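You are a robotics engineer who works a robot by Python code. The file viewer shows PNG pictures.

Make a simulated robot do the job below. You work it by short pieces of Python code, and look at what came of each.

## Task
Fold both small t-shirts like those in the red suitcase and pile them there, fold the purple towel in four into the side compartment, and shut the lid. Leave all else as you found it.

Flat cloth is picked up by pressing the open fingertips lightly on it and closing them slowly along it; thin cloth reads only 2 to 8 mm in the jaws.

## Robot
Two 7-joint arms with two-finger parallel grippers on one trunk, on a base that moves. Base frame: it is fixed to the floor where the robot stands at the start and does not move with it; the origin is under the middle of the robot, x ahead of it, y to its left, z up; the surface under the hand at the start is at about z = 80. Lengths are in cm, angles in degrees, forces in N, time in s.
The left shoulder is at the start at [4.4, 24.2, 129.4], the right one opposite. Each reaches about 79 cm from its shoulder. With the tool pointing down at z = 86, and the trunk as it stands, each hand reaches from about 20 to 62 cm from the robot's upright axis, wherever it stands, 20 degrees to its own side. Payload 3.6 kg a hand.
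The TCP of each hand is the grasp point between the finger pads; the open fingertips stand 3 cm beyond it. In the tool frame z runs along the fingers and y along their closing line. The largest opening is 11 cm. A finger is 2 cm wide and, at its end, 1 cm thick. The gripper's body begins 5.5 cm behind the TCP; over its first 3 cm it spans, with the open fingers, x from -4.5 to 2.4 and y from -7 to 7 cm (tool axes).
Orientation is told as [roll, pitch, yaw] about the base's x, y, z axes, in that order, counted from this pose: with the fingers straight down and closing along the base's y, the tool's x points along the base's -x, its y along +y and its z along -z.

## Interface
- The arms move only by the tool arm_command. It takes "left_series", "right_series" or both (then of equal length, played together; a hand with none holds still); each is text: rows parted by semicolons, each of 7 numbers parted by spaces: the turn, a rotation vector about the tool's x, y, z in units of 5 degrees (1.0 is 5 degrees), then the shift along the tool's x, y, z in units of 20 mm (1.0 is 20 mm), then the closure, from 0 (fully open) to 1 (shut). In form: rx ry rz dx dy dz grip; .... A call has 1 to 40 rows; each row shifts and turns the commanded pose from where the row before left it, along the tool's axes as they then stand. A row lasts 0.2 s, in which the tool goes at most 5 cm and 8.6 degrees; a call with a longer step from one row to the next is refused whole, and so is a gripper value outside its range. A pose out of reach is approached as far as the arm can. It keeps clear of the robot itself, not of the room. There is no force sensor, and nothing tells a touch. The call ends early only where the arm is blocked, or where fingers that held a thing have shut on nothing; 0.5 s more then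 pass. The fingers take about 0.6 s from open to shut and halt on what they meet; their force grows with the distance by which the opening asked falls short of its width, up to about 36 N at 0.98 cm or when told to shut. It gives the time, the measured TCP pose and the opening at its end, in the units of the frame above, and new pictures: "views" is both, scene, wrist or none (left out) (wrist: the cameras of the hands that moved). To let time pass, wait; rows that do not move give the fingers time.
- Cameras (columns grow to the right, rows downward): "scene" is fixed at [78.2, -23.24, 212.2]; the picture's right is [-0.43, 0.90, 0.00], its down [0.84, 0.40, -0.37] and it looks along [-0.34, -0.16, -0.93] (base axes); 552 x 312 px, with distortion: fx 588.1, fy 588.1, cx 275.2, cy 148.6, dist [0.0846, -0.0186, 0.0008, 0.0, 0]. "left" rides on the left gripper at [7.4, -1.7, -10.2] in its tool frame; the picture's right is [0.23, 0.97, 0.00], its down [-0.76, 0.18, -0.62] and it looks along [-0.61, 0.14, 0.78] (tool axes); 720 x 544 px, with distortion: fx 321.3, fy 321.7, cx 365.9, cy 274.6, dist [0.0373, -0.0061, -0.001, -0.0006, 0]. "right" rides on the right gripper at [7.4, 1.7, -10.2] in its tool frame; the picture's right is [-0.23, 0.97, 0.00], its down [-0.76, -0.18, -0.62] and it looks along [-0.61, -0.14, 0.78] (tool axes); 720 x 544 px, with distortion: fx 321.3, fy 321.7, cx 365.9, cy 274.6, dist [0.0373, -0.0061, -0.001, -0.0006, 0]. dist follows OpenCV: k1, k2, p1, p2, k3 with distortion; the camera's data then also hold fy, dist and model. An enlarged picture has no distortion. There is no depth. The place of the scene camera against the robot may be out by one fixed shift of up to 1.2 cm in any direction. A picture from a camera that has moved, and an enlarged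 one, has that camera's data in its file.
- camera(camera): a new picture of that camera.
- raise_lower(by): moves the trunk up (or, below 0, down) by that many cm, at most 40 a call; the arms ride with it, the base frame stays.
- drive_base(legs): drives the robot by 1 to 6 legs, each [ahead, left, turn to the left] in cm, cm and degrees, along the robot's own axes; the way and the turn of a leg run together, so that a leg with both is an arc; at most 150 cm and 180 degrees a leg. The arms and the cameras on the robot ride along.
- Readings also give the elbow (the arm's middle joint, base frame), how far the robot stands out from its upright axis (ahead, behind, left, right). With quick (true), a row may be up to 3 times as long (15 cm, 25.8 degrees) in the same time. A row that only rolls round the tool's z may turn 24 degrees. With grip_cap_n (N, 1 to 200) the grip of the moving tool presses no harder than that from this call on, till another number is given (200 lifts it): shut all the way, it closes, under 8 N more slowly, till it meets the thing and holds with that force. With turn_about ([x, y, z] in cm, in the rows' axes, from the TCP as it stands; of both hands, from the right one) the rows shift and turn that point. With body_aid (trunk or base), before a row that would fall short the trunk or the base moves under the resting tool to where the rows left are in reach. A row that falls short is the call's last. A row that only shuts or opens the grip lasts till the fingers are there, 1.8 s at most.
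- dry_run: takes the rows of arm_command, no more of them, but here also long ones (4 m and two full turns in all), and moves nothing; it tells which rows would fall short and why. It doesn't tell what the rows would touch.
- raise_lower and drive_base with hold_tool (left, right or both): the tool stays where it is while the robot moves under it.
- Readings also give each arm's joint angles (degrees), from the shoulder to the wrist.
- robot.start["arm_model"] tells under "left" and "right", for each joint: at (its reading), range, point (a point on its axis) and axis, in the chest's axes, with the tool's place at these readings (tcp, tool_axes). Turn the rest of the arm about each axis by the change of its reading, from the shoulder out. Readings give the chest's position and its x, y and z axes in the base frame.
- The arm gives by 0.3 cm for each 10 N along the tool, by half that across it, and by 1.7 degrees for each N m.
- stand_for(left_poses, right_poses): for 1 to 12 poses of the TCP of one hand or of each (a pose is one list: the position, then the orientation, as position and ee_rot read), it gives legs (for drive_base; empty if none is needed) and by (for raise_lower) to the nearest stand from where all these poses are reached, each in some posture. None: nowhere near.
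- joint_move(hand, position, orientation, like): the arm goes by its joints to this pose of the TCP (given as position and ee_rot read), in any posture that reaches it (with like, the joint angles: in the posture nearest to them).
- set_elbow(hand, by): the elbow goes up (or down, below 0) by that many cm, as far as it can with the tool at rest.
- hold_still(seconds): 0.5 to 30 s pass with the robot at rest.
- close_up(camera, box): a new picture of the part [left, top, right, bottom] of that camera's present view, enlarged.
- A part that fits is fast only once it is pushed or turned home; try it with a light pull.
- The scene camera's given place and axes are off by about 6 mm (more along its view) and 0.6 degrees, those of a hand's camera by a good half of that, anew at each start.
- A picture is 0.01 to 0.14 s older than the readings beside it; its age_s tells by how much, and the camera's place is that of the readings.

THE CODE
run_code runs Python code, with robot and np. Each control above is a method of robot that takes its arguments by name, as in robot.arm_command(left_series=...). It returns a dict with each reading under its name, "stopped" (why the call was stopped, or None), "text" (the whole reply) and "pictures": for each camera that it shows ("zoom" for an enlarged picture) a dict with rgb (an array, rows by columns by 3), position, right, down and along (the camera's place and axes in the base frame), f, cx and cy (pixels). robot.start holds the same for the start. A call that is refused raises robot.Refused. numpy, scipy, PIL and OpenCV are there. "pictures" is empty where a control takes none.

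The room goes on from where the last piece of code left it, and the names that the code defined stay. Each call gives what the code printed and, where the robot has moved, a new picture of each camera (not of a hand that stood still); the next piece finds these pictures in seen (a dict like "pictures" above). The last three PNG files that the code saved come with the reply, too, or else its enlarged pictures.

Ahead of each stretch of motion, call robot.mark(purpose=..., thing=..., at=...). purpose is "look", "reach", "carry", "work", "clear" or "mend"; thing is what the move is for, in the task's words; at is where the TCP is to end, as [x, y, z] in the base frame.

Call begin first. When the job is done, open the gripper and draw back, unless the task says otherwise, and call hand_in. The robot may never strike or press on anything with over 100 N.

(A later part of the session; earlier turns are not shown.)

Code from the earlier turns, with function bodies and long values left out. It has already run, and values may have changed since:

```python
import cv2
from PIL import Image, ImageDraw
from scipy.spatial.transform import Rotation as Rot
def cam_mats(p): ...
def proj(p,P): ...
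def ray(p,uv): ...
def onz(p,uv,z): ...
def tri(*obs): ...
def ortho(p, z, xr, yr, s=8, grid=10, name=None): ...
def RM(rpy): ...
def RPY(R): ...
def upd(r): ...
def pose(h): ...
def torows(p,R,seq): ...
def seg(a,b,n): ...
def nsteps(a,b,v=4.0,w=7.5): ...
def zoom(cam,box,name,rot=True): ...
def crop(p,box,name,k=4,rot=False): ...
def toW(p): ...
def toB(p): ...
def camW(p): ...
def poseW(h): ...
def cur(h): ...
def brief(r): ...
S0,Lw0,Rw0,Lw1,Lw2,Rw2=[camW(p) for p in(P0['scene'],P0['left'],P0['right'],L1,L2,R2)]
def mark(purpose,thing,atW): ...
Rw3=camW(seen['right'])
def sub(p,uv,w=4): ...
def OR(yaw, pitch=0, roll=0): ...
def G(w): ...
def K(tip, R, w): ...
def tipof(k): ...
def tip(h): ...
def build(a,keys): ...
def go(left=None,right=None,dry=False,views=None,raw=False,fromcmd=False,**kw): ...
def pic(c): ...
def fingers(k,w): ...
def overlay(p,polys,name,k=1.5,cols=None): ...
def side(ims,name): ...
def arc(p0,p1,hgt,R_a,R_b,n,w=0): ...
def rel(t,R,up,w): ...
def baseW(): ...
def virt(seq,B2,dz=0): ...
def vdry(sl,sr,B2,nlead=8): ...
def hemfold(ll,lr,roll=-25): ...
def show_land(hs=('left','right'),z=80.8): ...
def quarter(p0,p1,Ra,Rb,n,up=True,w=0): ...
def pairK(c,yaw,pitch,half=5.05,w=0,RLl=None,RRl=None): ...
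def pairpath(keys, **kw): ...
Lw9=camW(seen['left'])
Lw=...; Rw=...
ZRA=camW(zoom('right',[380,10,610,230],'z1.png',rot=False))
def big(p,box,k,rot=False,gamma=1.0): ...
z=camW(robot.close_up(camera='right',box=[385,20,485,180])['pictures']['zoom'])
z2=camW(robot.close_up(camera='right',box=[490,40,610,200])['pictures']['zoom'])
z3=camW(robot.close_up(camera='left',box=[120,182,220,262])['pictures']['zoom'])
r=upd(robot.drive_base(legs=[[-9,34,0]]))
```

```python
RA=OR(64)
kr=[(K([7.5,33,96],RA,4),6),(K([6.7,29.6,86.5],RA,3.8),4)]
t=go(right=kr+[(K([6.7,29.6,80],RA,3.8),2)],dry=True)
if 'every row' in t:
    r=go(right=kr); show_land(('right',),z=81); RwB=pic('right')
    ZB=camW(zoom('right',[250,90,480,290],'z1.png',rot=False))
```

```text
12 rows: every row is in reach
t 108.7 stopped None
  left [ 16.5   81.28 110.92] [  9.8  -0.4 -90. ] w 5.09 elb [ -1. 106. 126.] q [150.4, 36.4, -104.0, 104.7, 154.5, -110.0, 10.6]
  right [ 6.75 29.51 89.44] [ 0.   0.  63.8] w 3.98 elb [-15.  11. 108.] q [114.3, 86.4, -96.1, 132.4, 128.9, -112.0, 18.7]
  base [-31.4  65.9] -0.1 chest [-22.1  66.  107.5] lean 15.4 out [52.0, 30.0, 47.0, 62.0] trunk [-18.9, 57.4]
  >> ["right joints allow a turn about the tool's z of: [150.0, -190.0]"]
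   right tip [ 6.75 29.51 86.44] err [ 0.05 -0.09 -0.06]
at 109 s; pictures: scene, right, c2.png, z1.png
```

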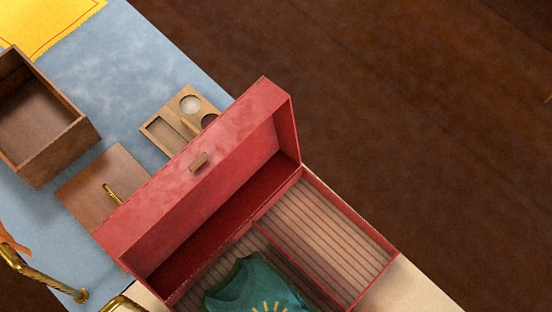

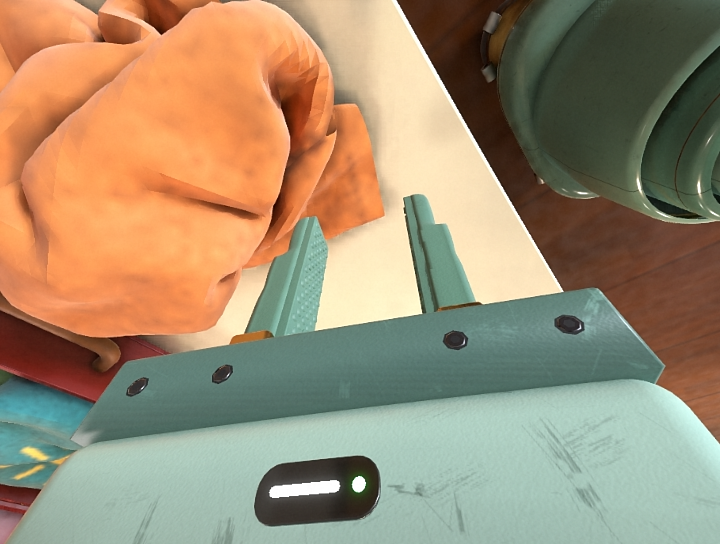

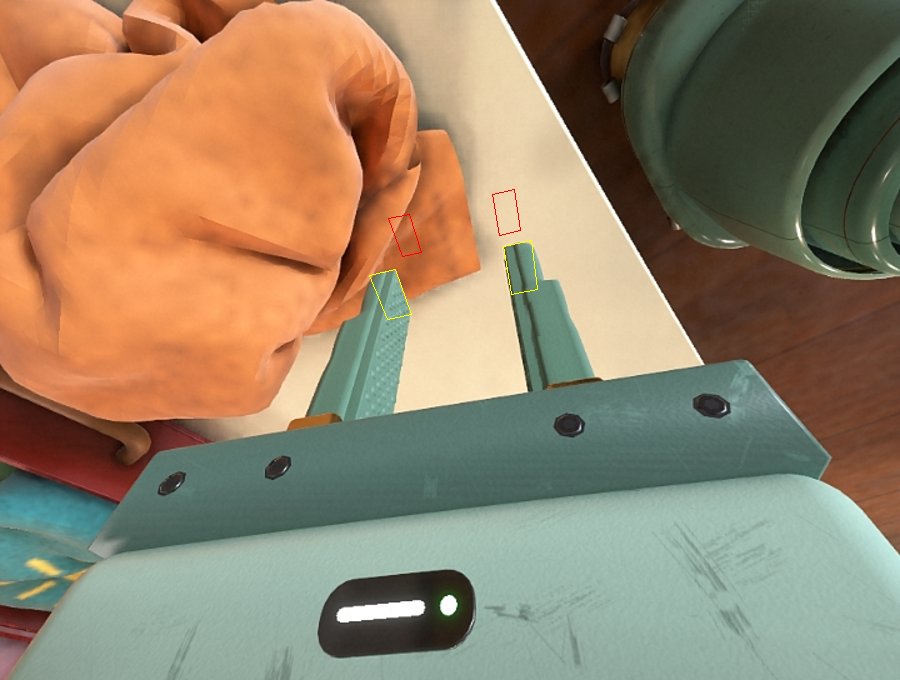

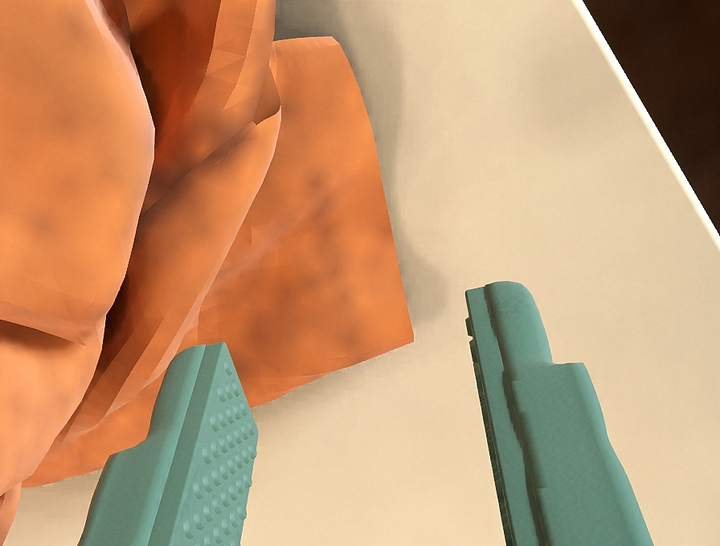

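```python
za=robot.close_up(camera='right',box=[320,90,400,170])['pictures']['zoom']; zb=robot.close_up(camera='right',box=[310,170,400,250])['pictures']['zoom']; zc=robot.close_up(camera='right',box=[220,180,340,290])['pictures']['zoom']
side([big(z,(0,0,z['rgb'].shape[1],z['rgb'].shape[0]),1.2) for z in(za,zb,zc)],'c1.png')
z=robot.close_up(camera='right',box=[60,0,260,110])['pictures']['zoom']; Image.fromarray(z['rgb']).save('c2.png')
print(tri((RwB,(384,215)),(z3,(308/1.5,108/1.5))),tri((RwB,(355,104)),(z3,(133/1.5,500/1.5))))
```

```text
(array([ 7.1 , 32.24, 80.99]), [0.17, 0.17]) (array([ 4.31, 26.31, 80.97]), [0.29, 0.29])
at 109 s; pictures: c2.png
```

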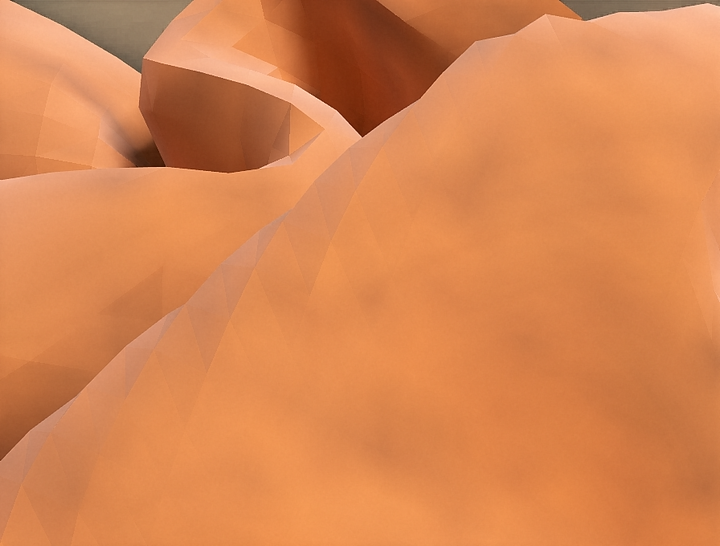

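View /workdir/runs/start0/c1.png

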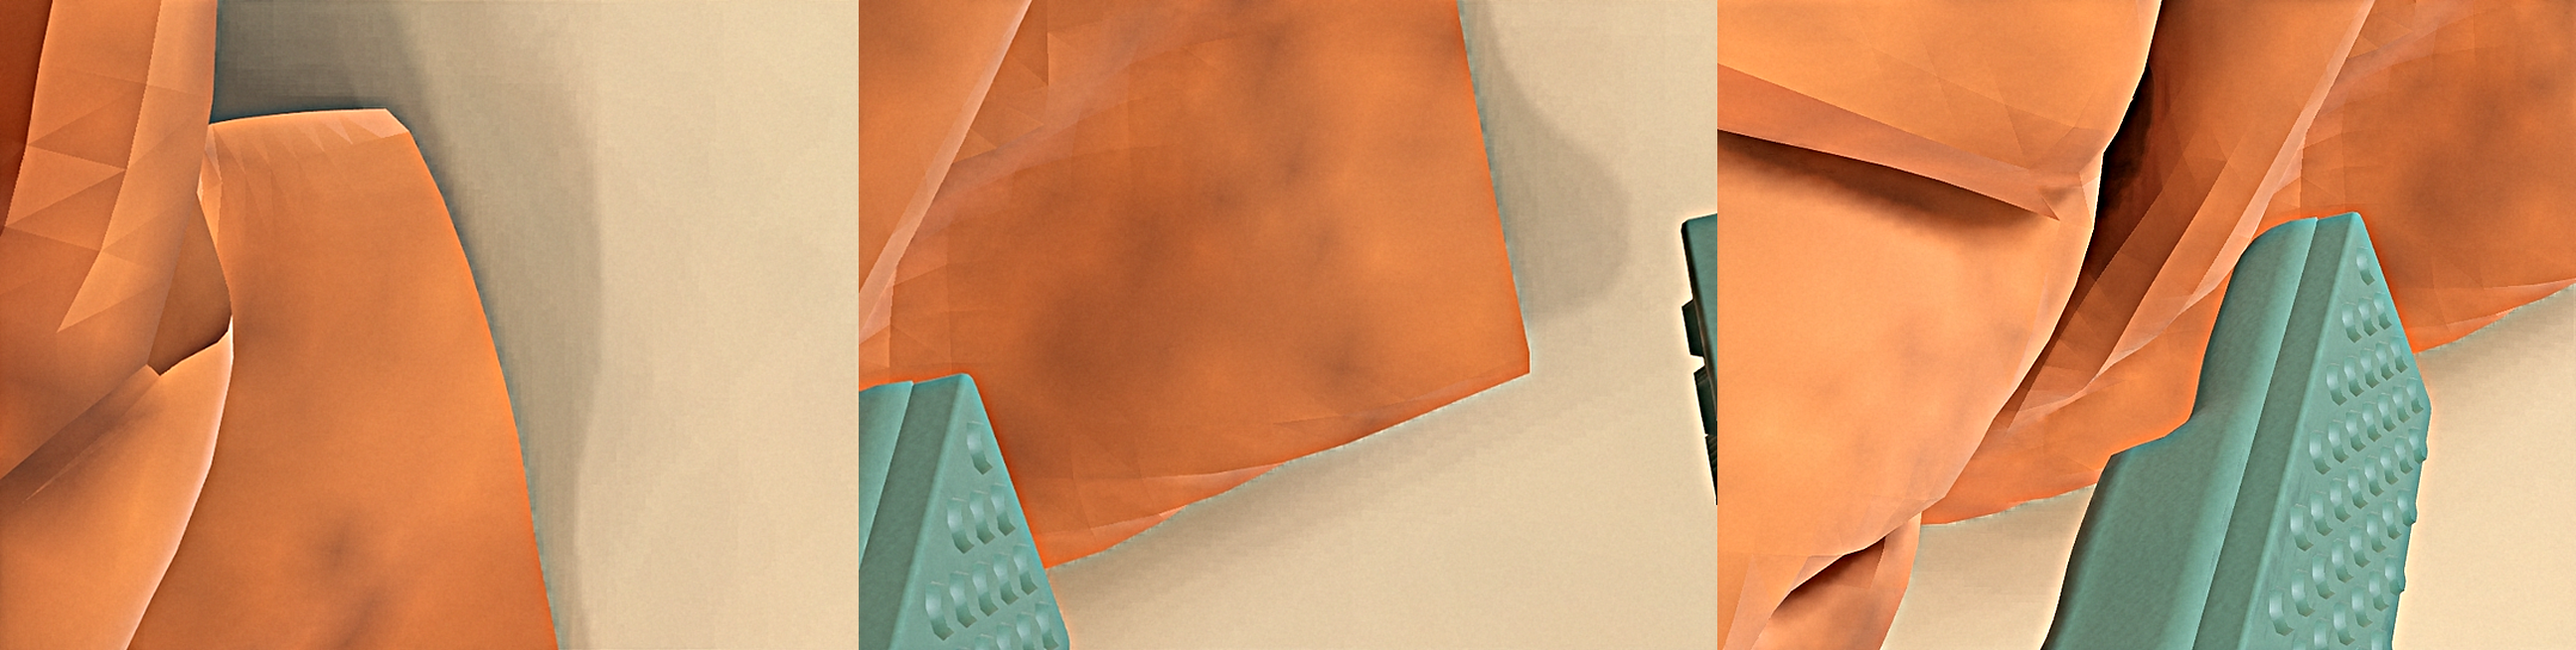

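```python
print('ridge tip',tri((RwB,(333,134)),(z3,(230/1.5,598/1.5))))
n_=np.array([0.9,-0.44,0]); c=np.array([5.85,27.8,80.85])
kr=[(K(c-0.8*n_+[0,0,2.5],RA,3.0),2),(K(c+[0,0,0.9],RA,3.0),2),(K(c,RA,3.0),2)]
r=go(right=kr); show_land(('right',),z=81)
ZB=camW(zoom('right',[250,110,480,310],'z1.png',rot=False))
```

```text
ridge tip (array([ 5.83, 26.32, 82.8 ]), [0.19, 0.19])
t 110.2 stopped None
  left [ 16.5   81.28 110.92] [  9.8  -0.4 -90. ] w 5.09 elb [ -1. 106. 126.] q [150.4, 36.4, -104.0, 104.7, 154.5, -110.0, 10.6]
  right [ 5.81 27.8  83.92] [ 0.   0.1 64.2] w 2.99 elb [-17.  11. 107.] q [106.9, 89.7, -100.4, 132.0, 115.0, -100.5, 9.4]
  base [-31.4  65.9] -0.1 chest [-22.1  66.  107.5] lean 15.4 out [52.0, 30.0, 47.0, 62.0] trunk [-18.9, 57.4]
  >> ["right joints allow a turn about the tool's z of: [160.0, -180.0]"]
   right tip [ 5.81 27.8  80.92] err [-0.04 -0.    0.07]
at 110 s; pictures: scene, right, c2.png, z1.png
```

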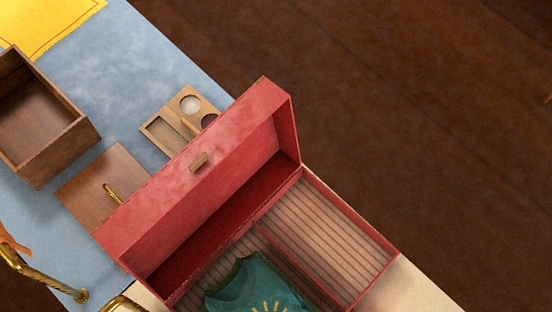

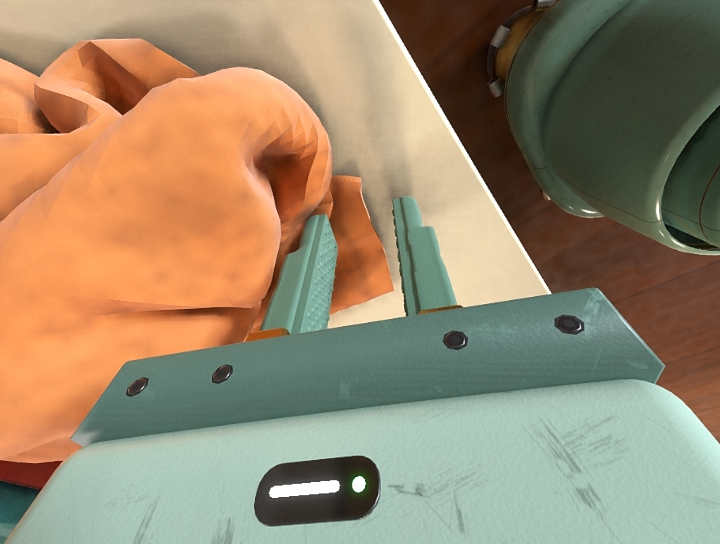

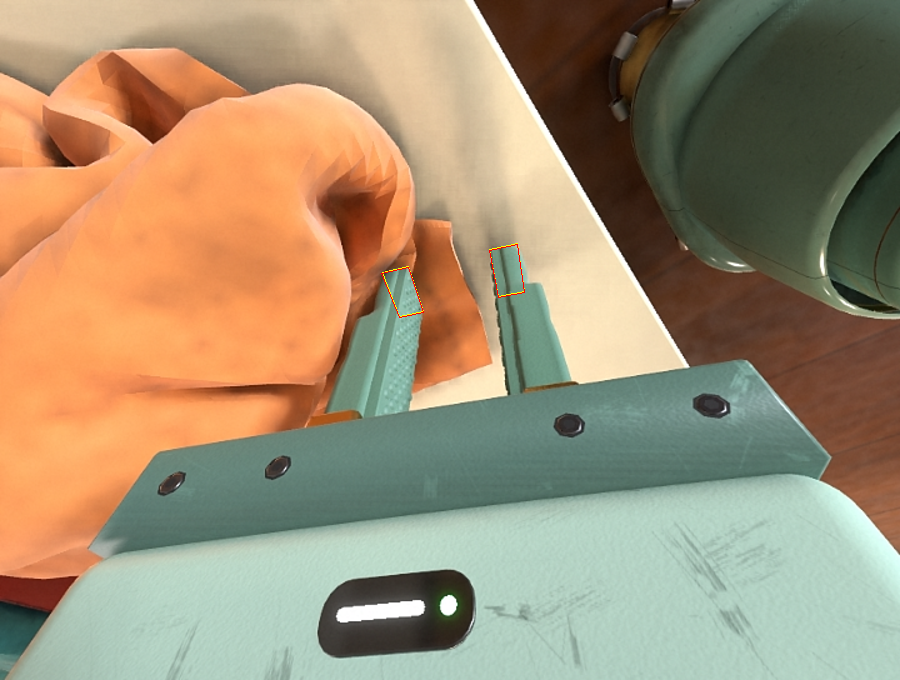

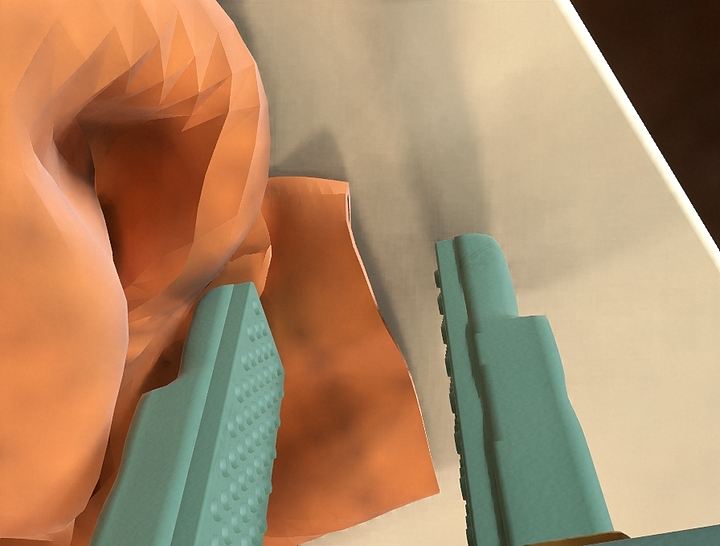

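```python
c2=c-0.4*n_
kr=[(K(c2,RA,0),7),(K(c2,RA,0),1),(K(c2+[0,1.0,6],RA,0),3),(K([9,36,97],RA,0),4)]
mark('work','orange small t-shirt',[20,62,135])
r=go(right=kr,fromcmd=True)
```

```text
t 119.5 stopped None
  left [ 16.5   81.27 110.93] [  9.9  -0.3 -90. ] w 5.09 elb [ -1. 106. 126.] q [150.5, 36.4, -104.2, 104.7, 154.5, -109.8, 10.4]
  right [  8.9   36.06 100.06] [-0.1  0.1 64.4] w 0.22 elb [ -8.  14. 112.] q [129.1, 70.0, -91.3, 127.2, 154.4, -127.1, 39.8]
  base [-31.4  66. ] -0.1 chest [-22.1  66.  107.6] lean 15.4 out [52.0, 30.0, 47.0, 59.0] trunk [-18.9, 57.4]
  >> ["right joints allow a turn about the tool's z of: [150.0, -220.0]"]
   right tip [ 8.9  36.05 97.06] err [-0.1   0.05  0.06]
at 120 s; pictures: scene, right
```

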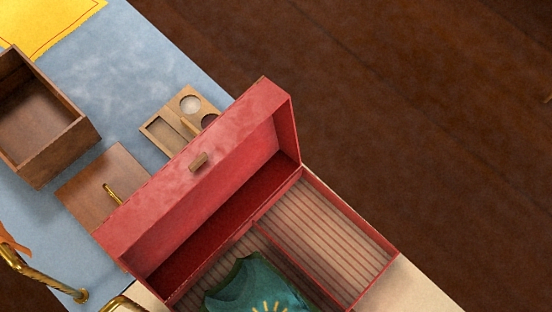

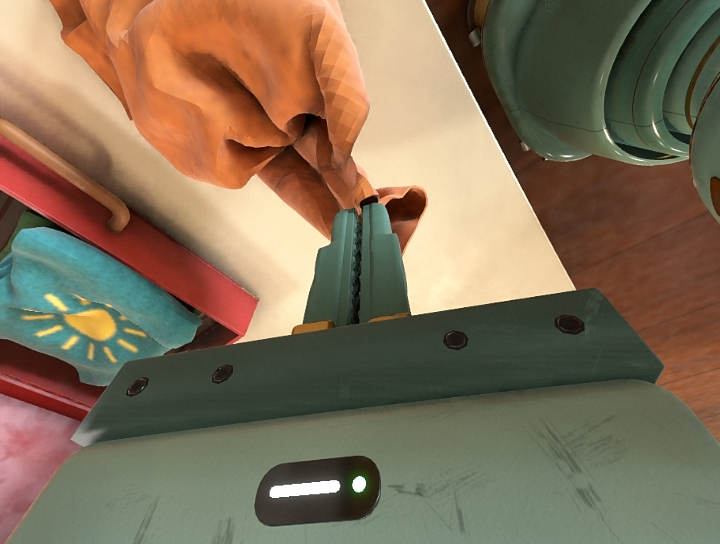

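```python
kr=[(K([13,41,107],OR(72,-15),0),4),(K([18,52,116],OR(85,-40),0),6)]
kl=[(K([16,82,95],OR(-90,0,-30),6),10)]
t=go(left=kl,right=kr,dry=True)
if 'every row' in t:
    r=go(left=kl,right=kr)
    r=upd(robot.raise_lower(by=22)); brief(r); print(tip('left'),tip('right'))
```

```text
10 rows: every row is in reach
t 123.0 stopped None
  left [16.02 83.58 97.62] [ -0.3 -30.2 -89.8] w 5.98 elb [ -2. 115. 112.] q [121.0, 59.0, -95.7, 115.4, 141.4, -81.4, -13.1]
  right [ 16.16  52.   118.35] [-39.8  -3.1  86. ] w 0.21 elb [  1.  25. 123.] q [141.3, 37.7, -76.9, 115.9, 136.4, -126.2, 37.6]
  base [-31.4  66. ] -0.1 chest [-22.1  66.  107.6] lean 15.4 out [53.0, 30.0, 56.0, 48.0] trunk [-18.9, 57.4]
  >> ["left joints allow a turn about the tool's z of: [220.0, -210.0]", "right joints allow a turn about the tool's z of: [150.0, -230.0]"]
   left tip [16.01 82.07 95.03] err [0.01 0.07 0.03]
   right tip [ 18.08  51.99 116.05] err [ 0.08 -0.01  0.05]
t 126.3 stopped None
  left [ 16.09  83.58 119.54] [ -0.2 -30.3 -89.9] w 5.98 elb [ -5. 112. 129.] q [90.9, 49.4, -73.6, 97.9, 139.6, -97.6, -11.0]
  right [ 16.23  51.9  140.23] [-40.1  -3.5  85.7] w 0.21 elb [ -6.  26. 146.] q [132.9, 35.5, -89.4, 104.4, 124.3, -109.7, 19.8]
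  base [-31.4  65.9] -0.1 chest [-29.1  66.  129.4] lean 4.0 out [53.0, 30.0, 53.0, 46.0] trunk [-40.9, 35.4]
[ 16.08  82.07 116.95] [ 18.17  51.9  137.94]
at 126 s; pictures: scene, right, left
```

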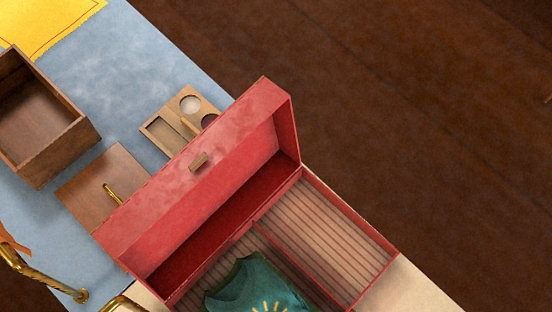

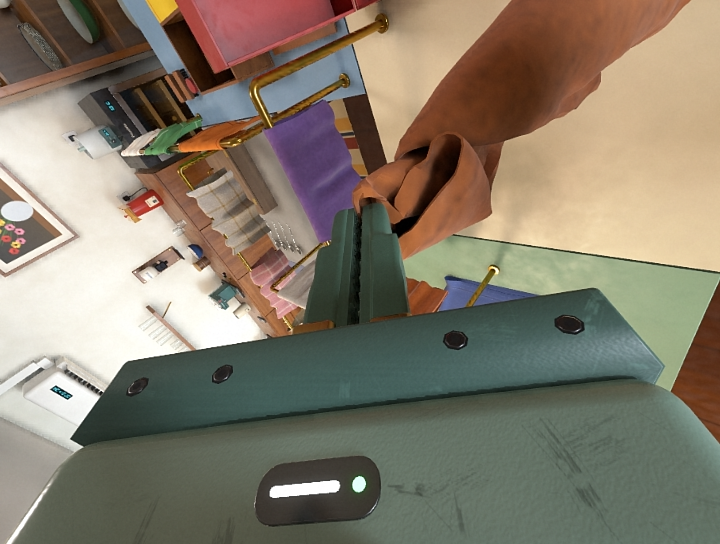

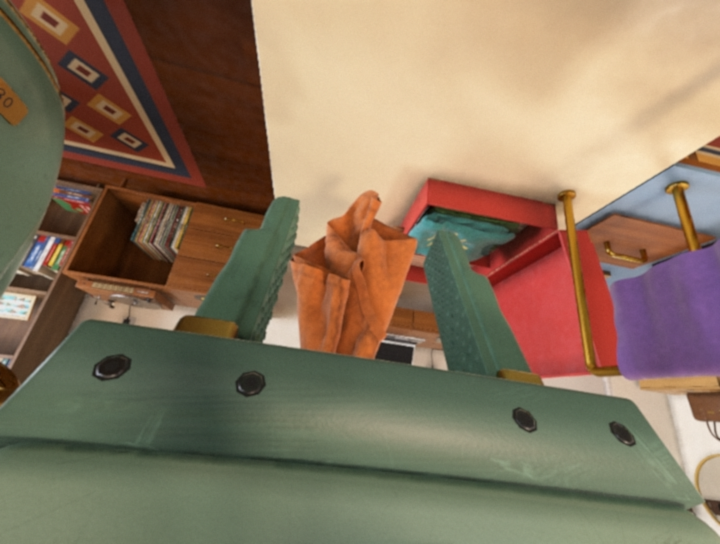

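```python
LwH=pic('left'); RwH=pic('right')
ZL1=camW(zoom('left',[255,175,455,365],'z1.png',rot=True))
ZR1=camW(zoom('right',[330,0,700,280],'z2.png',rot=False))
def onY(p,uv,Y):
    c,v=ray(p,uv); t=(Y-c[1])/v[:,1]; r=c+v*t[:,None]; return r[0] if len(r)==1 else r
print(onY(LwH,[(371,191),(417,240),(291,262),(328,222),(361,264),(340,355)],52))
```

```text
[[ 19.94  52.    92.75]
 [ 28.21  52.    99.9 ]
 [ 10.01  52.   107.42]
 [ 14.06  52.    99.94]
 [ 19.89  52.   105.73]
 [ 18.73  52.   119.09]]
at 128 s; pictures: z1.png, z2.png
```

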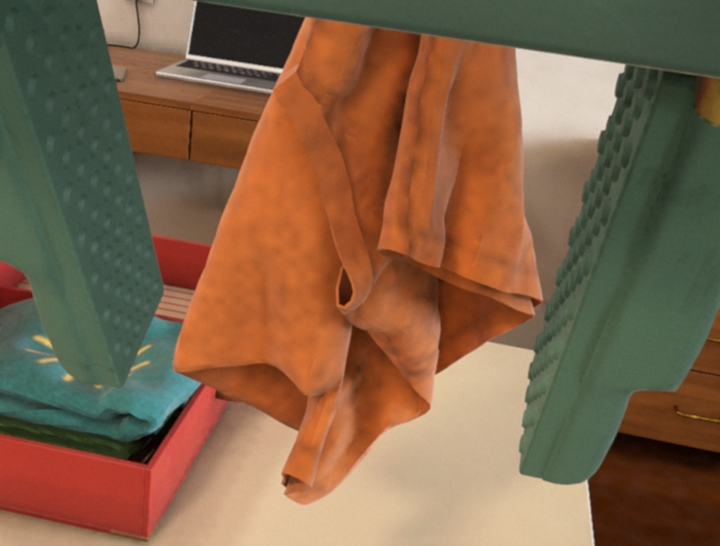

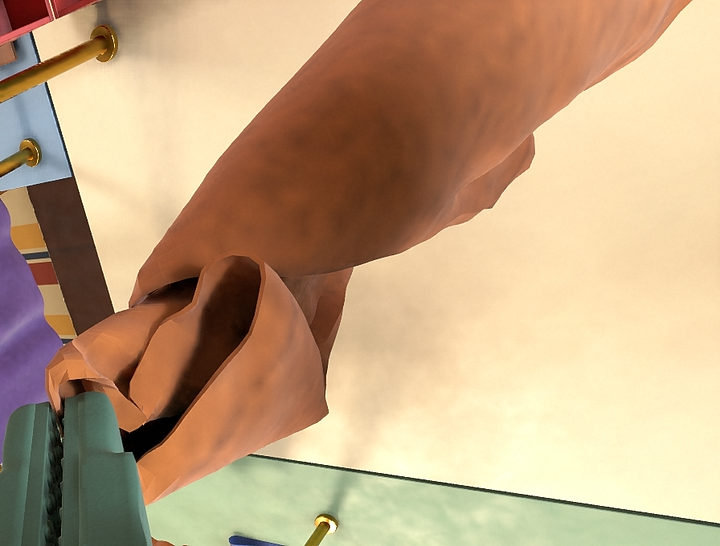

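```python
def unrot(p,uv): return (p['rgb'].shape[1]-1-uv[0],p['rgb'].shape[0]-1-uv[1])
H1_obs=(ZL1,unrot(ZL1,(379,248))); print(onY(ZL1,H1_obs[1],52),onY(ZL1,H1_obs[1],58))
Rr0=cur('right')[1]; t0=tip('right')
def Rz(a): return Rot.from_euler('z',a,degrees=True).as_matrix()
kr=[(K(t0,Rz(65)@Rr0,0),12)]
kl=[(K([18,72,107],OR(-90,0,-65),5),12)]
t=go(left=kl,right=kr,dry=True)
if 'every row' in t:
    mark('reach','orange small t-shirt',[18,58,107])
    r=go(left=kl,right=kr)
    LwH2=pic('left'); RwH2=pic('right')
    ZL2=camW(zoom('left',[220,30,500,350],'z1.png',rot=True))
```

```text
[ 18.34  52.   108.32] [ 17.76  58.   110.59]
12 rows: every row is in reach
t 131.4 stopped None
  left [ 17.96  74.8  108.28] [  0.5 -64.5 -90.5] w 5.09 elb [ -6. 108. 116.] q [57.9, 40.4, -59.2, 89.0, 136.9, -66.7, -47.5]
  right [ 17.24  50.15 140.32] [-39.9  -3.5 151.1] w 0.21 elb [ -4.  23. 137.] q [109.1, 42.6, -63.0, 88.7, 144.3, -106.0, -60.6]
  base [-31.4  66. ] -0.1 chest [-29.2  66.  129.4] lean 3.9 out [56.0, 30.0, 50.0, 51.0] trunk [-40.9, 35.4]
  >> ["left joints allow a turn about the tool's z of: [150.0, -240.0]", "right joints allow a turn about the tool's z of: [260.0, -150.0]"]
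   left tip [ 17.96  72.09 106.99] err [-0.04  0.09 -0.01]
   right tip [ 18.05  51.9  138.02] err [-0.11  0.01  0.08]
at 132 s; pictures: scene, right, left, z1.png
```

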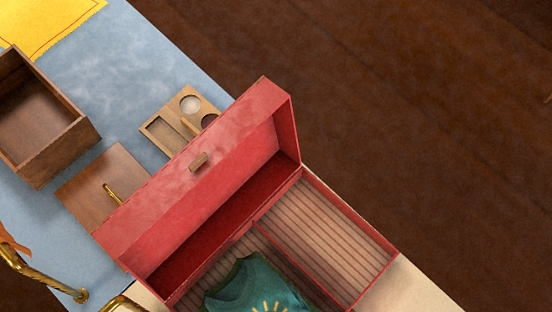

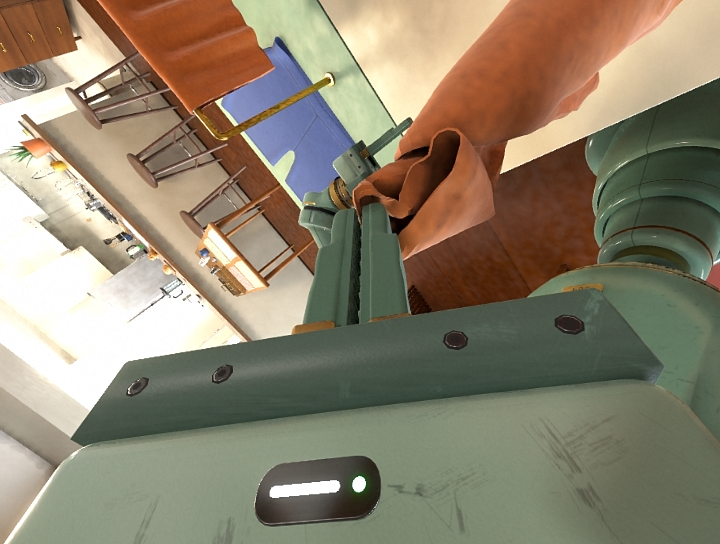

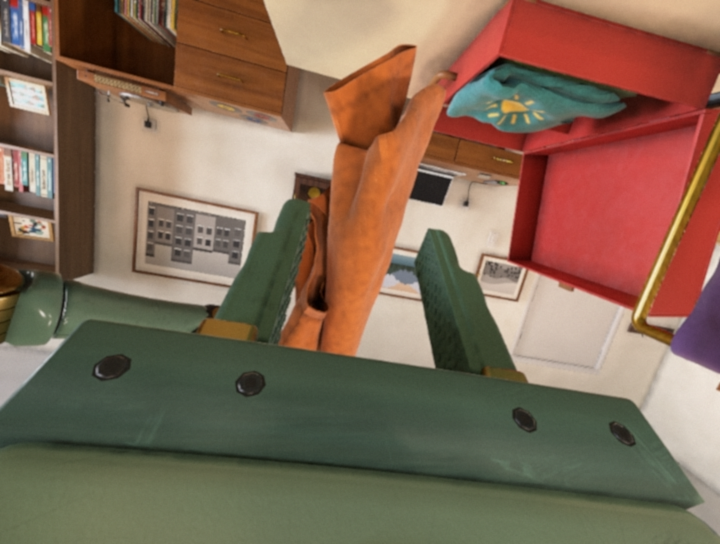

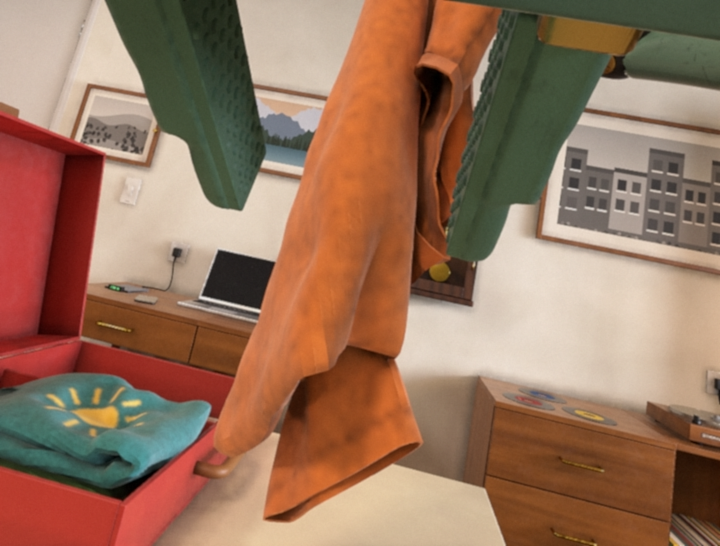

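```python
def rotcam(p,ang,piv):
    q=dict(p); Rm=Rz(ang); q['position']=Rm@(p['position']-piv)+piv
    for k in('right','down','along'): q[k]=Rm@p[k]
    return q
piv=np.array([18.1,51.9,0]); ZL1r=rotcam(ZL1,65.3,piv)
feat={'H1':(379,248),'foldR':(541,300),'loop':(345,312),'colTop':(297,72),'triL':(176,368),'bottom':(300,503),'cuff':(284,478),'sh':(430,405)}
im=Image.fromarray(ZL2['rgb']).rotate(180).resize((1080,819)); dr=ImageDraw.Draw(im)
for n,uv in feat.items():
    c,v=ray(ZL1r,unrot(ZL1,uv)); P=c+v[0]*np.linspace(30,65,8)[:,None]
    q=proj(ZL2,P); q=np.c_[719-q[:,0],545-q[:,1]]*1.5
    dr.line([tuple(x) for x in q],fill=(0,255,255)); dr.text(tuple(q[4]),n,fill=(255,255,0))
im.save('c1.png')
```

```text
at 132 s; pictures: c1.png
```

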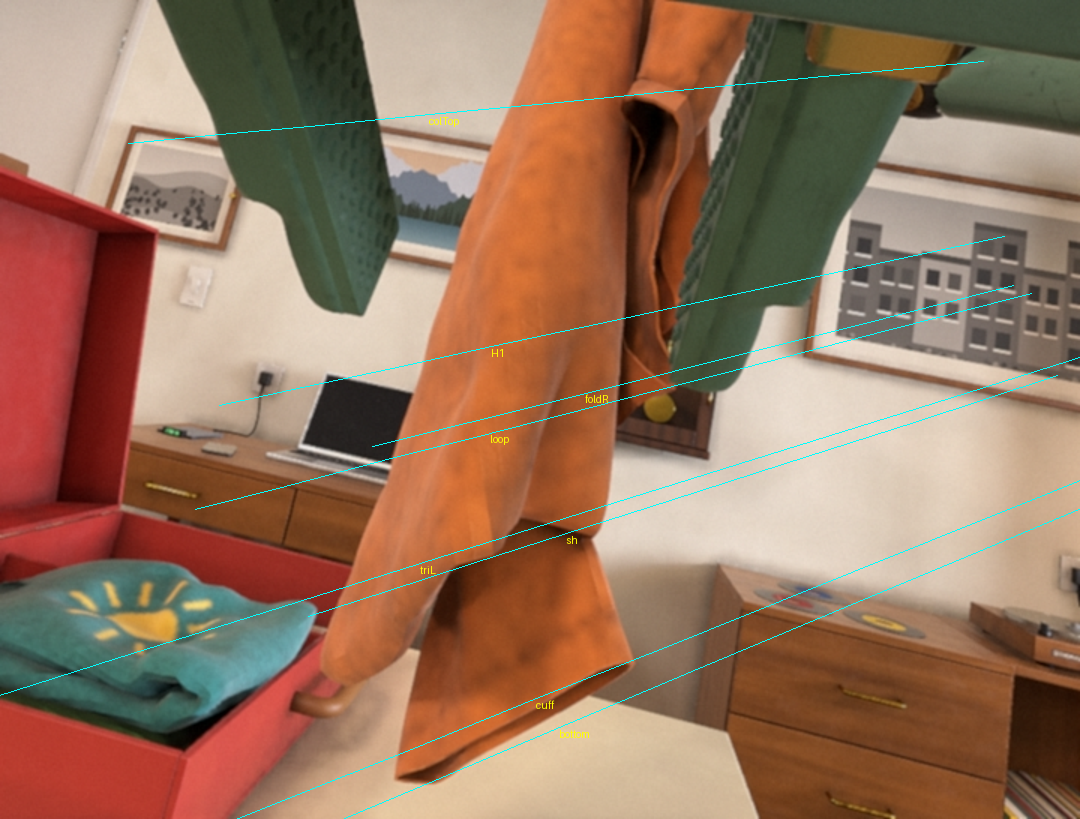

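```python
kl=[(K([17,66,130],OR(-90,0,-68),6),7)]
t=go(left=kl,dry=True)
if 'every row' in t:
    mark('reach','orange small t-shirt',[17,60,131])
    r=go(left=kl)
    LwH3=pic('left'); RwH3=pic('right')
    ZL3=camW(zoom('left',[200,0,520,350],'z1.png',rot=True))
    ZR3=camW(zoom('right',[330,90,540,280],'z2.png',rot=False))
```

```text
7 rows: every row is in reach
t 135.5 stopped None
  left [ 17.01  68.84 131.17] [ -0.5 -68.1 -89.5] w 5.89 elb [ -1. 106. 126.] q [84.6, 35.6, -60.0, 93.9, 141.2, -68.0, -19.3]
  right [ 17.27  50.14 140.32] [-39.9  -3.5 151.1] w 0.21 elb [ -4.  23. 137.] q [109.1, 42.7, -63.0, 88.8, 144.2, -105.9, -60.6]
  base [-31.4  65.9] -0.1 chest [-29.2  66.  129.5] lean 3.9 out [54.0, 30.0, 48.0, 51.0] trunk [-40.9, 35.4]
  >> ["left joints allow a turn about the tool's z of: [210.0, -210.0]"]
   left tip [ 17.01  66.06 130.05] err [0.01 0.06 0.05]
at 136 s; pictures: scene, left, z1.png, z2.png
```

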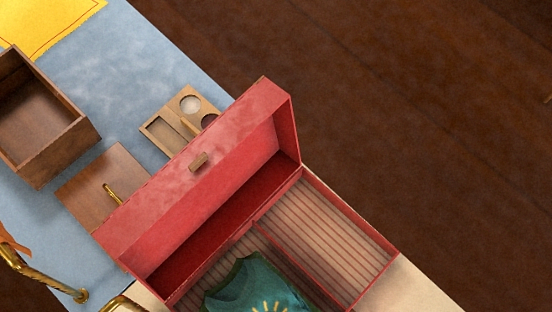

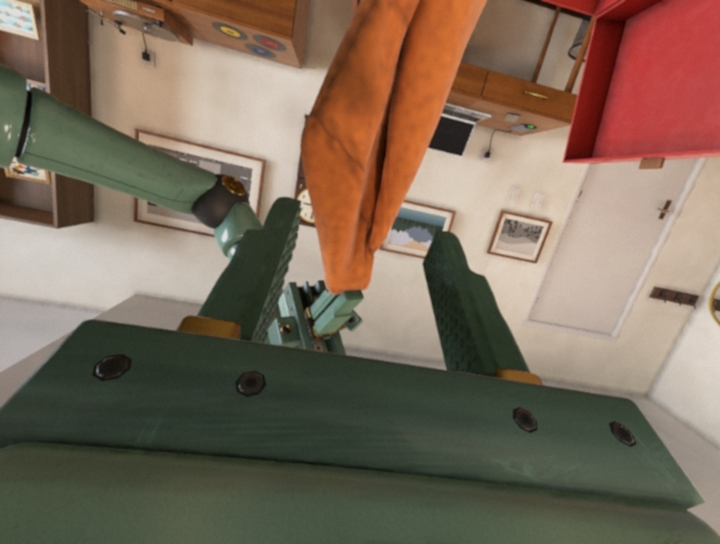

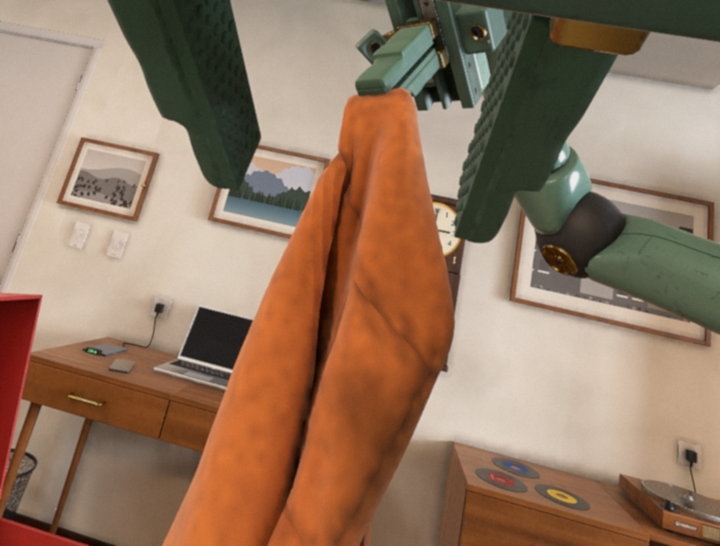

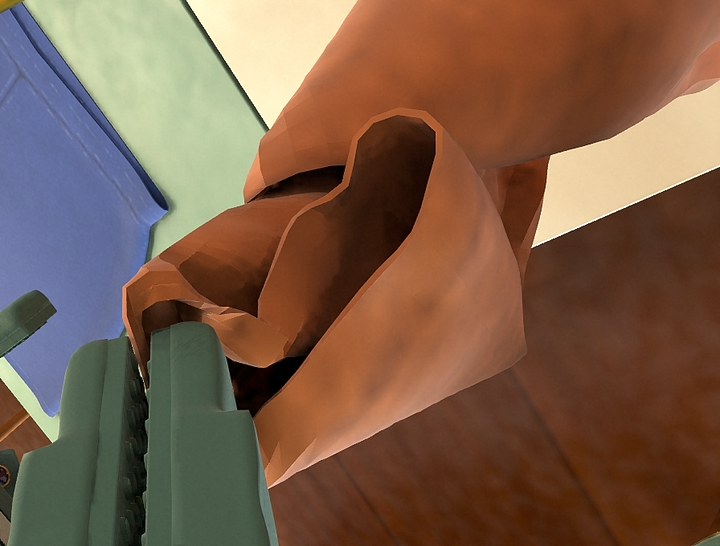

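```python
S=tri((ZL3,unrot(ZL3,(446,370))),(ZR3,(525,355))); print('shoulder',S)
print('seam start',onY(ZL3,unrot(ZL3,(355,285)),54), 'top',onY(ZL3,[unrot(ZL3,(350,98)),unrot(ZL3,(412,95))],52))
print('colTop',tri((ZL1r,unrot(ZL1,(297,72))),(ZL2,unrot(ZL2,(417,67)))),'loop',tri((ZL1r,unrot(ZL1,(345,312))),(ZL2,unrot(ZL2,(449,259)))))
c,v=ray(ZR3,(405,110))
for d in (14,16,18,20,22,24): 
    P=c+v[0]*d; print(d,P,np.linalg.norm(P-S[0]).round(1),np.linalg.norm(P-tip('right')).round(1))
print(c,tip('right'))
```

```text
shoulder (array([ 11.68,  55.49, 124.86]), [0.61, 0.61])
seam start [ 17.11  54.   127.22] top [[ 19.83  52.   137.6 ]
 [ 16.21  52.   138.47]]
colTop (array([ 17.48,  57.34, 116.79]), [0.09, 0.09]) loop (array([ 13.86,  54.81, 106.8 ]), [0.05, 0.05])
14 [ 19.27  47.67 135.16] 15.0 5.2
16 [ 19.13  48.82 133.53] 13.2 5.5
18 [ 19.    49.98 131.9 ] 11.6 6.5
20 [ 18.87  51.14 130.28] 10.0 7.8
22 [ 18.73  52.29 128.65] 8.6 9.4
24 [ 18.6   53.45 127.02] 7.5 11.1
[ 20.21  39.57 146.54] [ 18.08  51.89 138.02]
at 136 s; pictures: none, as the robot has not moved
```

```python
Sp=Rz(-75)@(S[0]-piv)+piv; print(Sp)
RLs=Rz(15)@OR(-90,0,-75)
kr=[(K(t0,Rz(-10)@Rr0,0),13)]
kl=[(K(Sp-7*RLs[:,2]+[0,0,-0.5],RLs,5),13)]
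t=go(left=kl,right=kr,dry=True)
if 'every row' in t:
    r=go(left=kl,right=kr)
    robot.hold_still(seconds=1.0)
    LwH4=pic('left'); RwH4=pic('right')
    ZL4=camW(zoom('left',[200,30,520,350],'z1.png',rot=True))
    ZR4=camW(zoom('right',[330,90,600,300],'z2.png',rot=False))
```

```text
[ 19.9   59.03 124.86]
13 rows: every row is in reach
t 138.6 stopped None
  left [ 17.36  68.41 126.87] [ -0.2 -75.1 -74.9] w 4.98 elb [ -3. 109. 123.] q [76.2, 41.5, -62.5, 107.8, 114.9, -41.8, -11.1]
  right [ 16.28  52.27 140.21] [-39.9  -3.5  75.5] w 0.21 elb [ -6.  28. 148.] q [136.4, 31.1, -94.4, 102.0, 127.0, -113.6, 31.5]
  base [-31.4  66. ] -0.1 chest [-29.2  66.  129.5] lean 3.9 out [53.0, 30.0, 50.0, 44.0] trunk [-40.9, 35.4]
  >> ["left joints allow a turn about the tool's z of: [170.0, -230.0]", "right joints allow a turn about the tool's z of: [170.0, -230.0]"]
   left tip [ 18.11  65.61 126.1 ] err [-0.04  0.05 -0.07]
   right tip [ 18.18  51.92 137.91] err [ 0.01  0.03 -0.03]
at 140 s; pictures: scene, right, left, z1.png, z2.png
```

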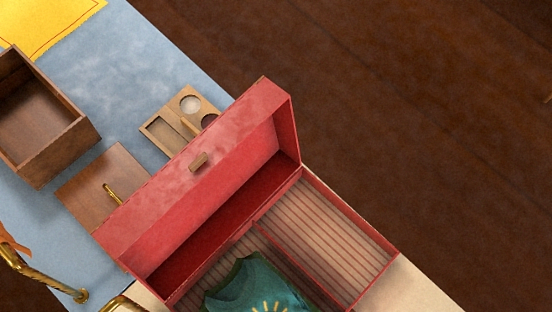

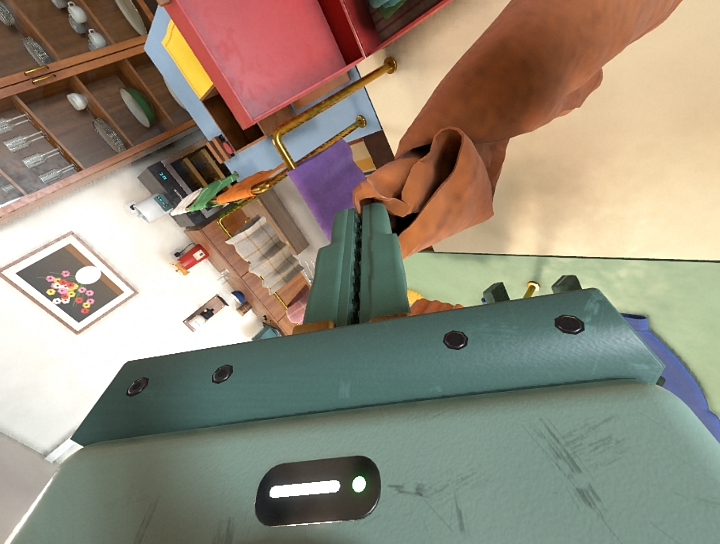

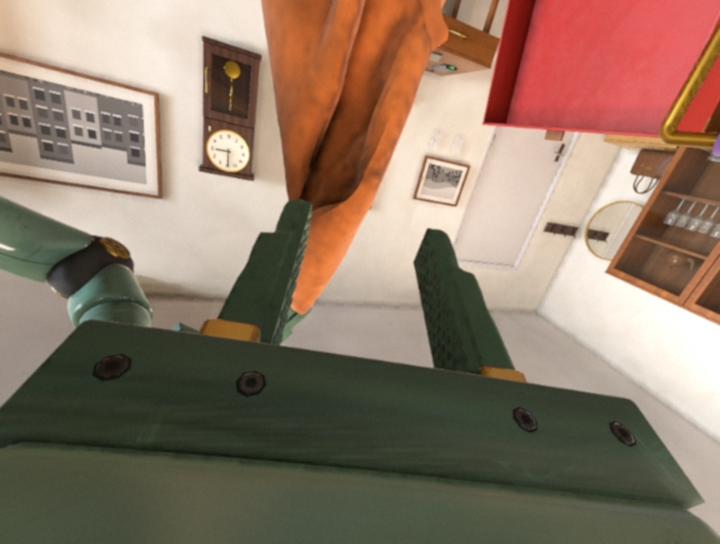

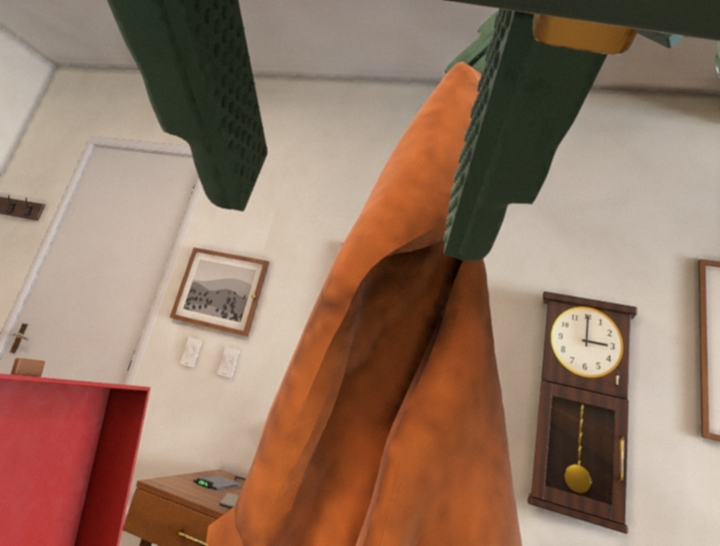

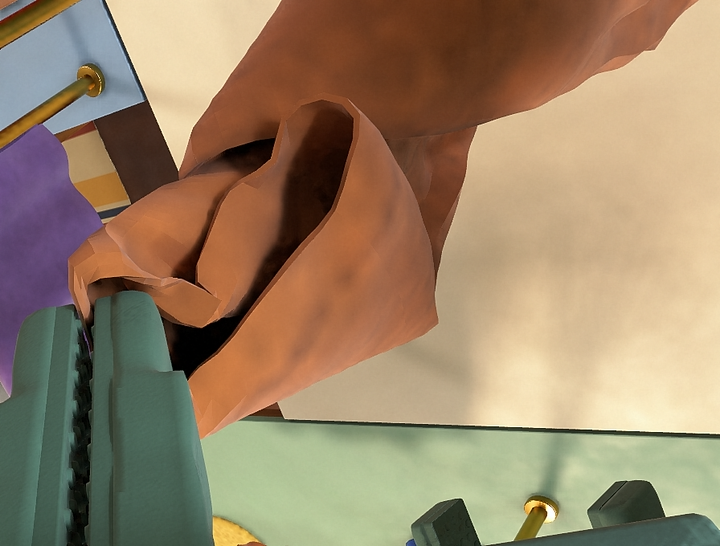

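```python
S2=tri((ZL4,unrot(ZL4,(376,264))),(ZR4,(437,322))); print(S2)
S3=tri((ZL4,unrot(ZL4,(376,264))),(rotcam(ZL3,-75,piv),unrot(ZL3,(446,370)))); print(S3)
print('colTop now',Rz(-75)@(np.array([17.48,57.34,116.79])-piv)+piv, tri((ZL4,unrot(ZL4,(212,527))),(rotcam(ZL2,-75,piv),unrot(ZL2,(417,67)))))
tgt=S2[0]+3.0*RLs[:,2]+np.array([0.6,0,-0.8]); print(tgt)
k=K(tgt,RLs,4.5); f=fingers(k,4.5); f0=f-3*RLs[:,2]
overlay(ZL4,[*f,*f0],'c1.png',k=1.2,cols=[(0,0,255)]*2+[(0,255,0)]*2)
overlay(ZR4,[*f,*f0,*fingers(cur('left'),5)],'c2.png',k=1.2,cols=[(0,0,255)]*2+[(0,255,0)]*2+[(255,255,0)]*2)
overlay(rotcam(ZL3,-75,piv),[*f,*f0],'c3.png',k=1.2,cols=[(0,0,255)]*2+[(0,255,0)]*2)
```

```text
(array([ 19.08,  58.97, 126.08]), [0.02, 0.02])
(array([ 19.34,  58.52, 125.34]), [0.83, 0.83])
colTop now [ 23.19  53.91 116.79] (array([ 25.2 ,  54.62, 115.61]), [0.31, 0.31])
[ 20.43  56.17 124.5 ]
at 140 s; pictures: c1.png, c2.png, c3.png
```

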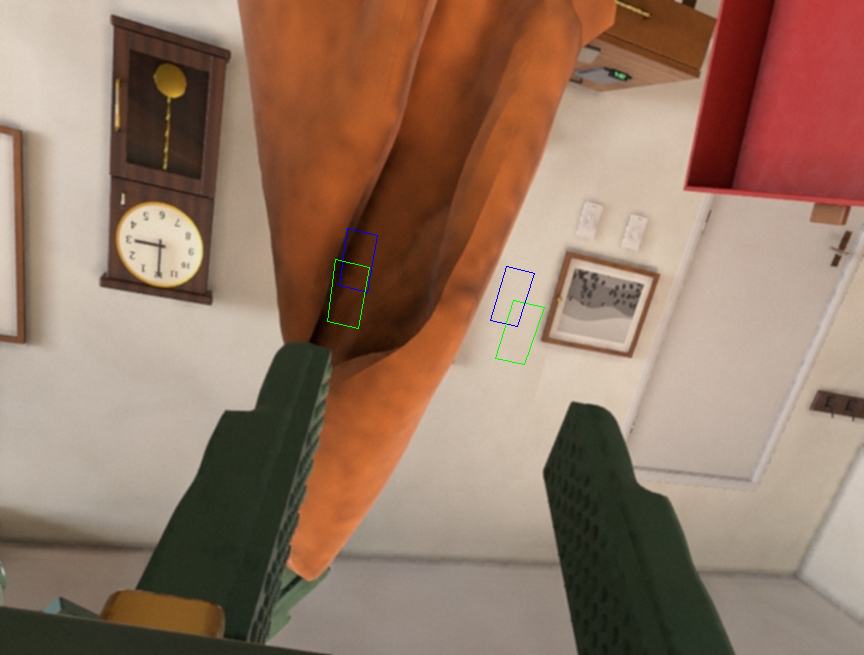

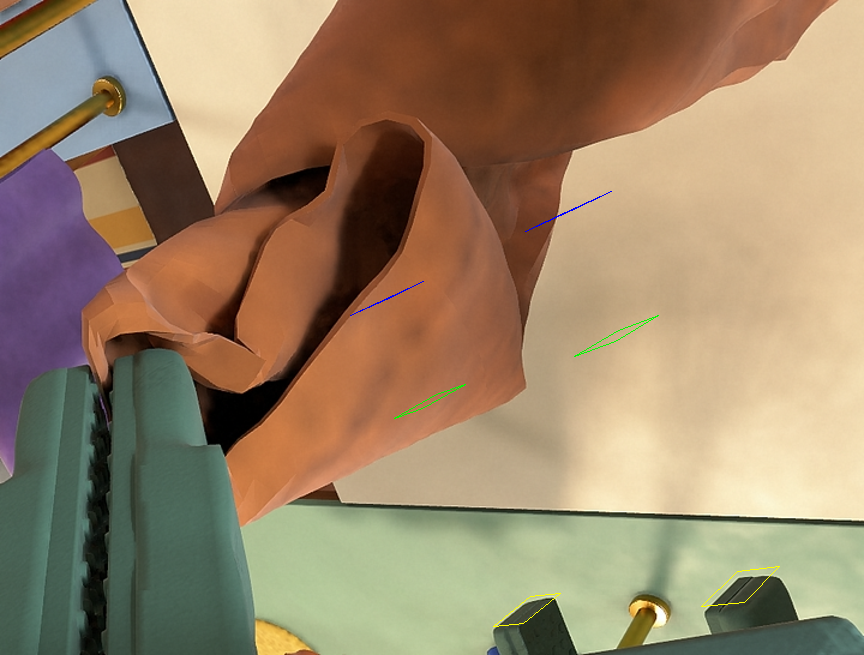

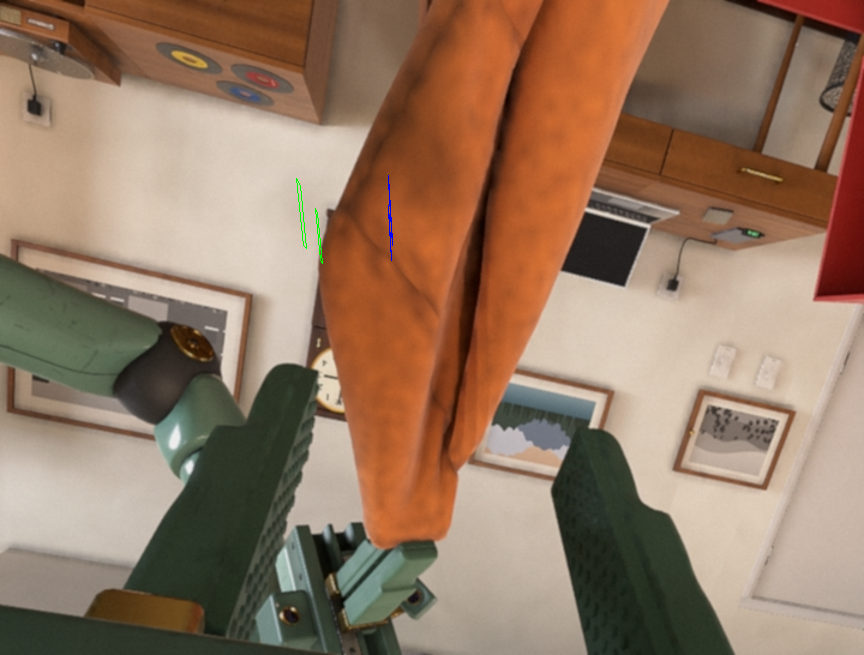

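```python
tgt=np.array([20.6,55.9,124.4])
kl=[(K(tgt-4.5*RLs[:,2],RLs,4.2),2),(K(tgt,RLs,4.2),3),(K(tgt+[0,0,.01],RLs,0),1),(K(tgt,RLs,0),1)]
r=go(left=kl)
ZL5=camW(zoom('left',[200,30,520,350],'z1.png',rot=True))
ZR5=camW(zoom('right',[330,90,600,300],'z2.png',rot=False))
```

```text
t 142.8 stopped None
  left [ 19.82  58.62 125.2 ] [ -0.3 -75.  -74.4] w 0.26 elb [  2. 101. 123.] q [79.6, 25.2, -69.4, 96.3, 101.7, -36.3, -4.8]
  right [ 16.3   52.22 140.22] [-39.9  -3.6  75.6] w 0.21 elb [ -6.  28. 148.] q [136.3, 31.1, -94.3, 102.0, 126.9, -113.5, 31.4]
  base [-31.4  65.9] -0.1 chest [-29.2  66.  129.5] lean 3.9 out [55.0, 30.0, 42.0, 44.0] trunk [-40.9, 35.4]
  >> ["left joints allow a turn about the tool's z of: [170.0, -230.0]"]
   left tip [ 20.58  55.83 124.42] err [-0.02 -0.07  0.02]
at 143 s; pictures: scene, left, z1.png, z2.png
```

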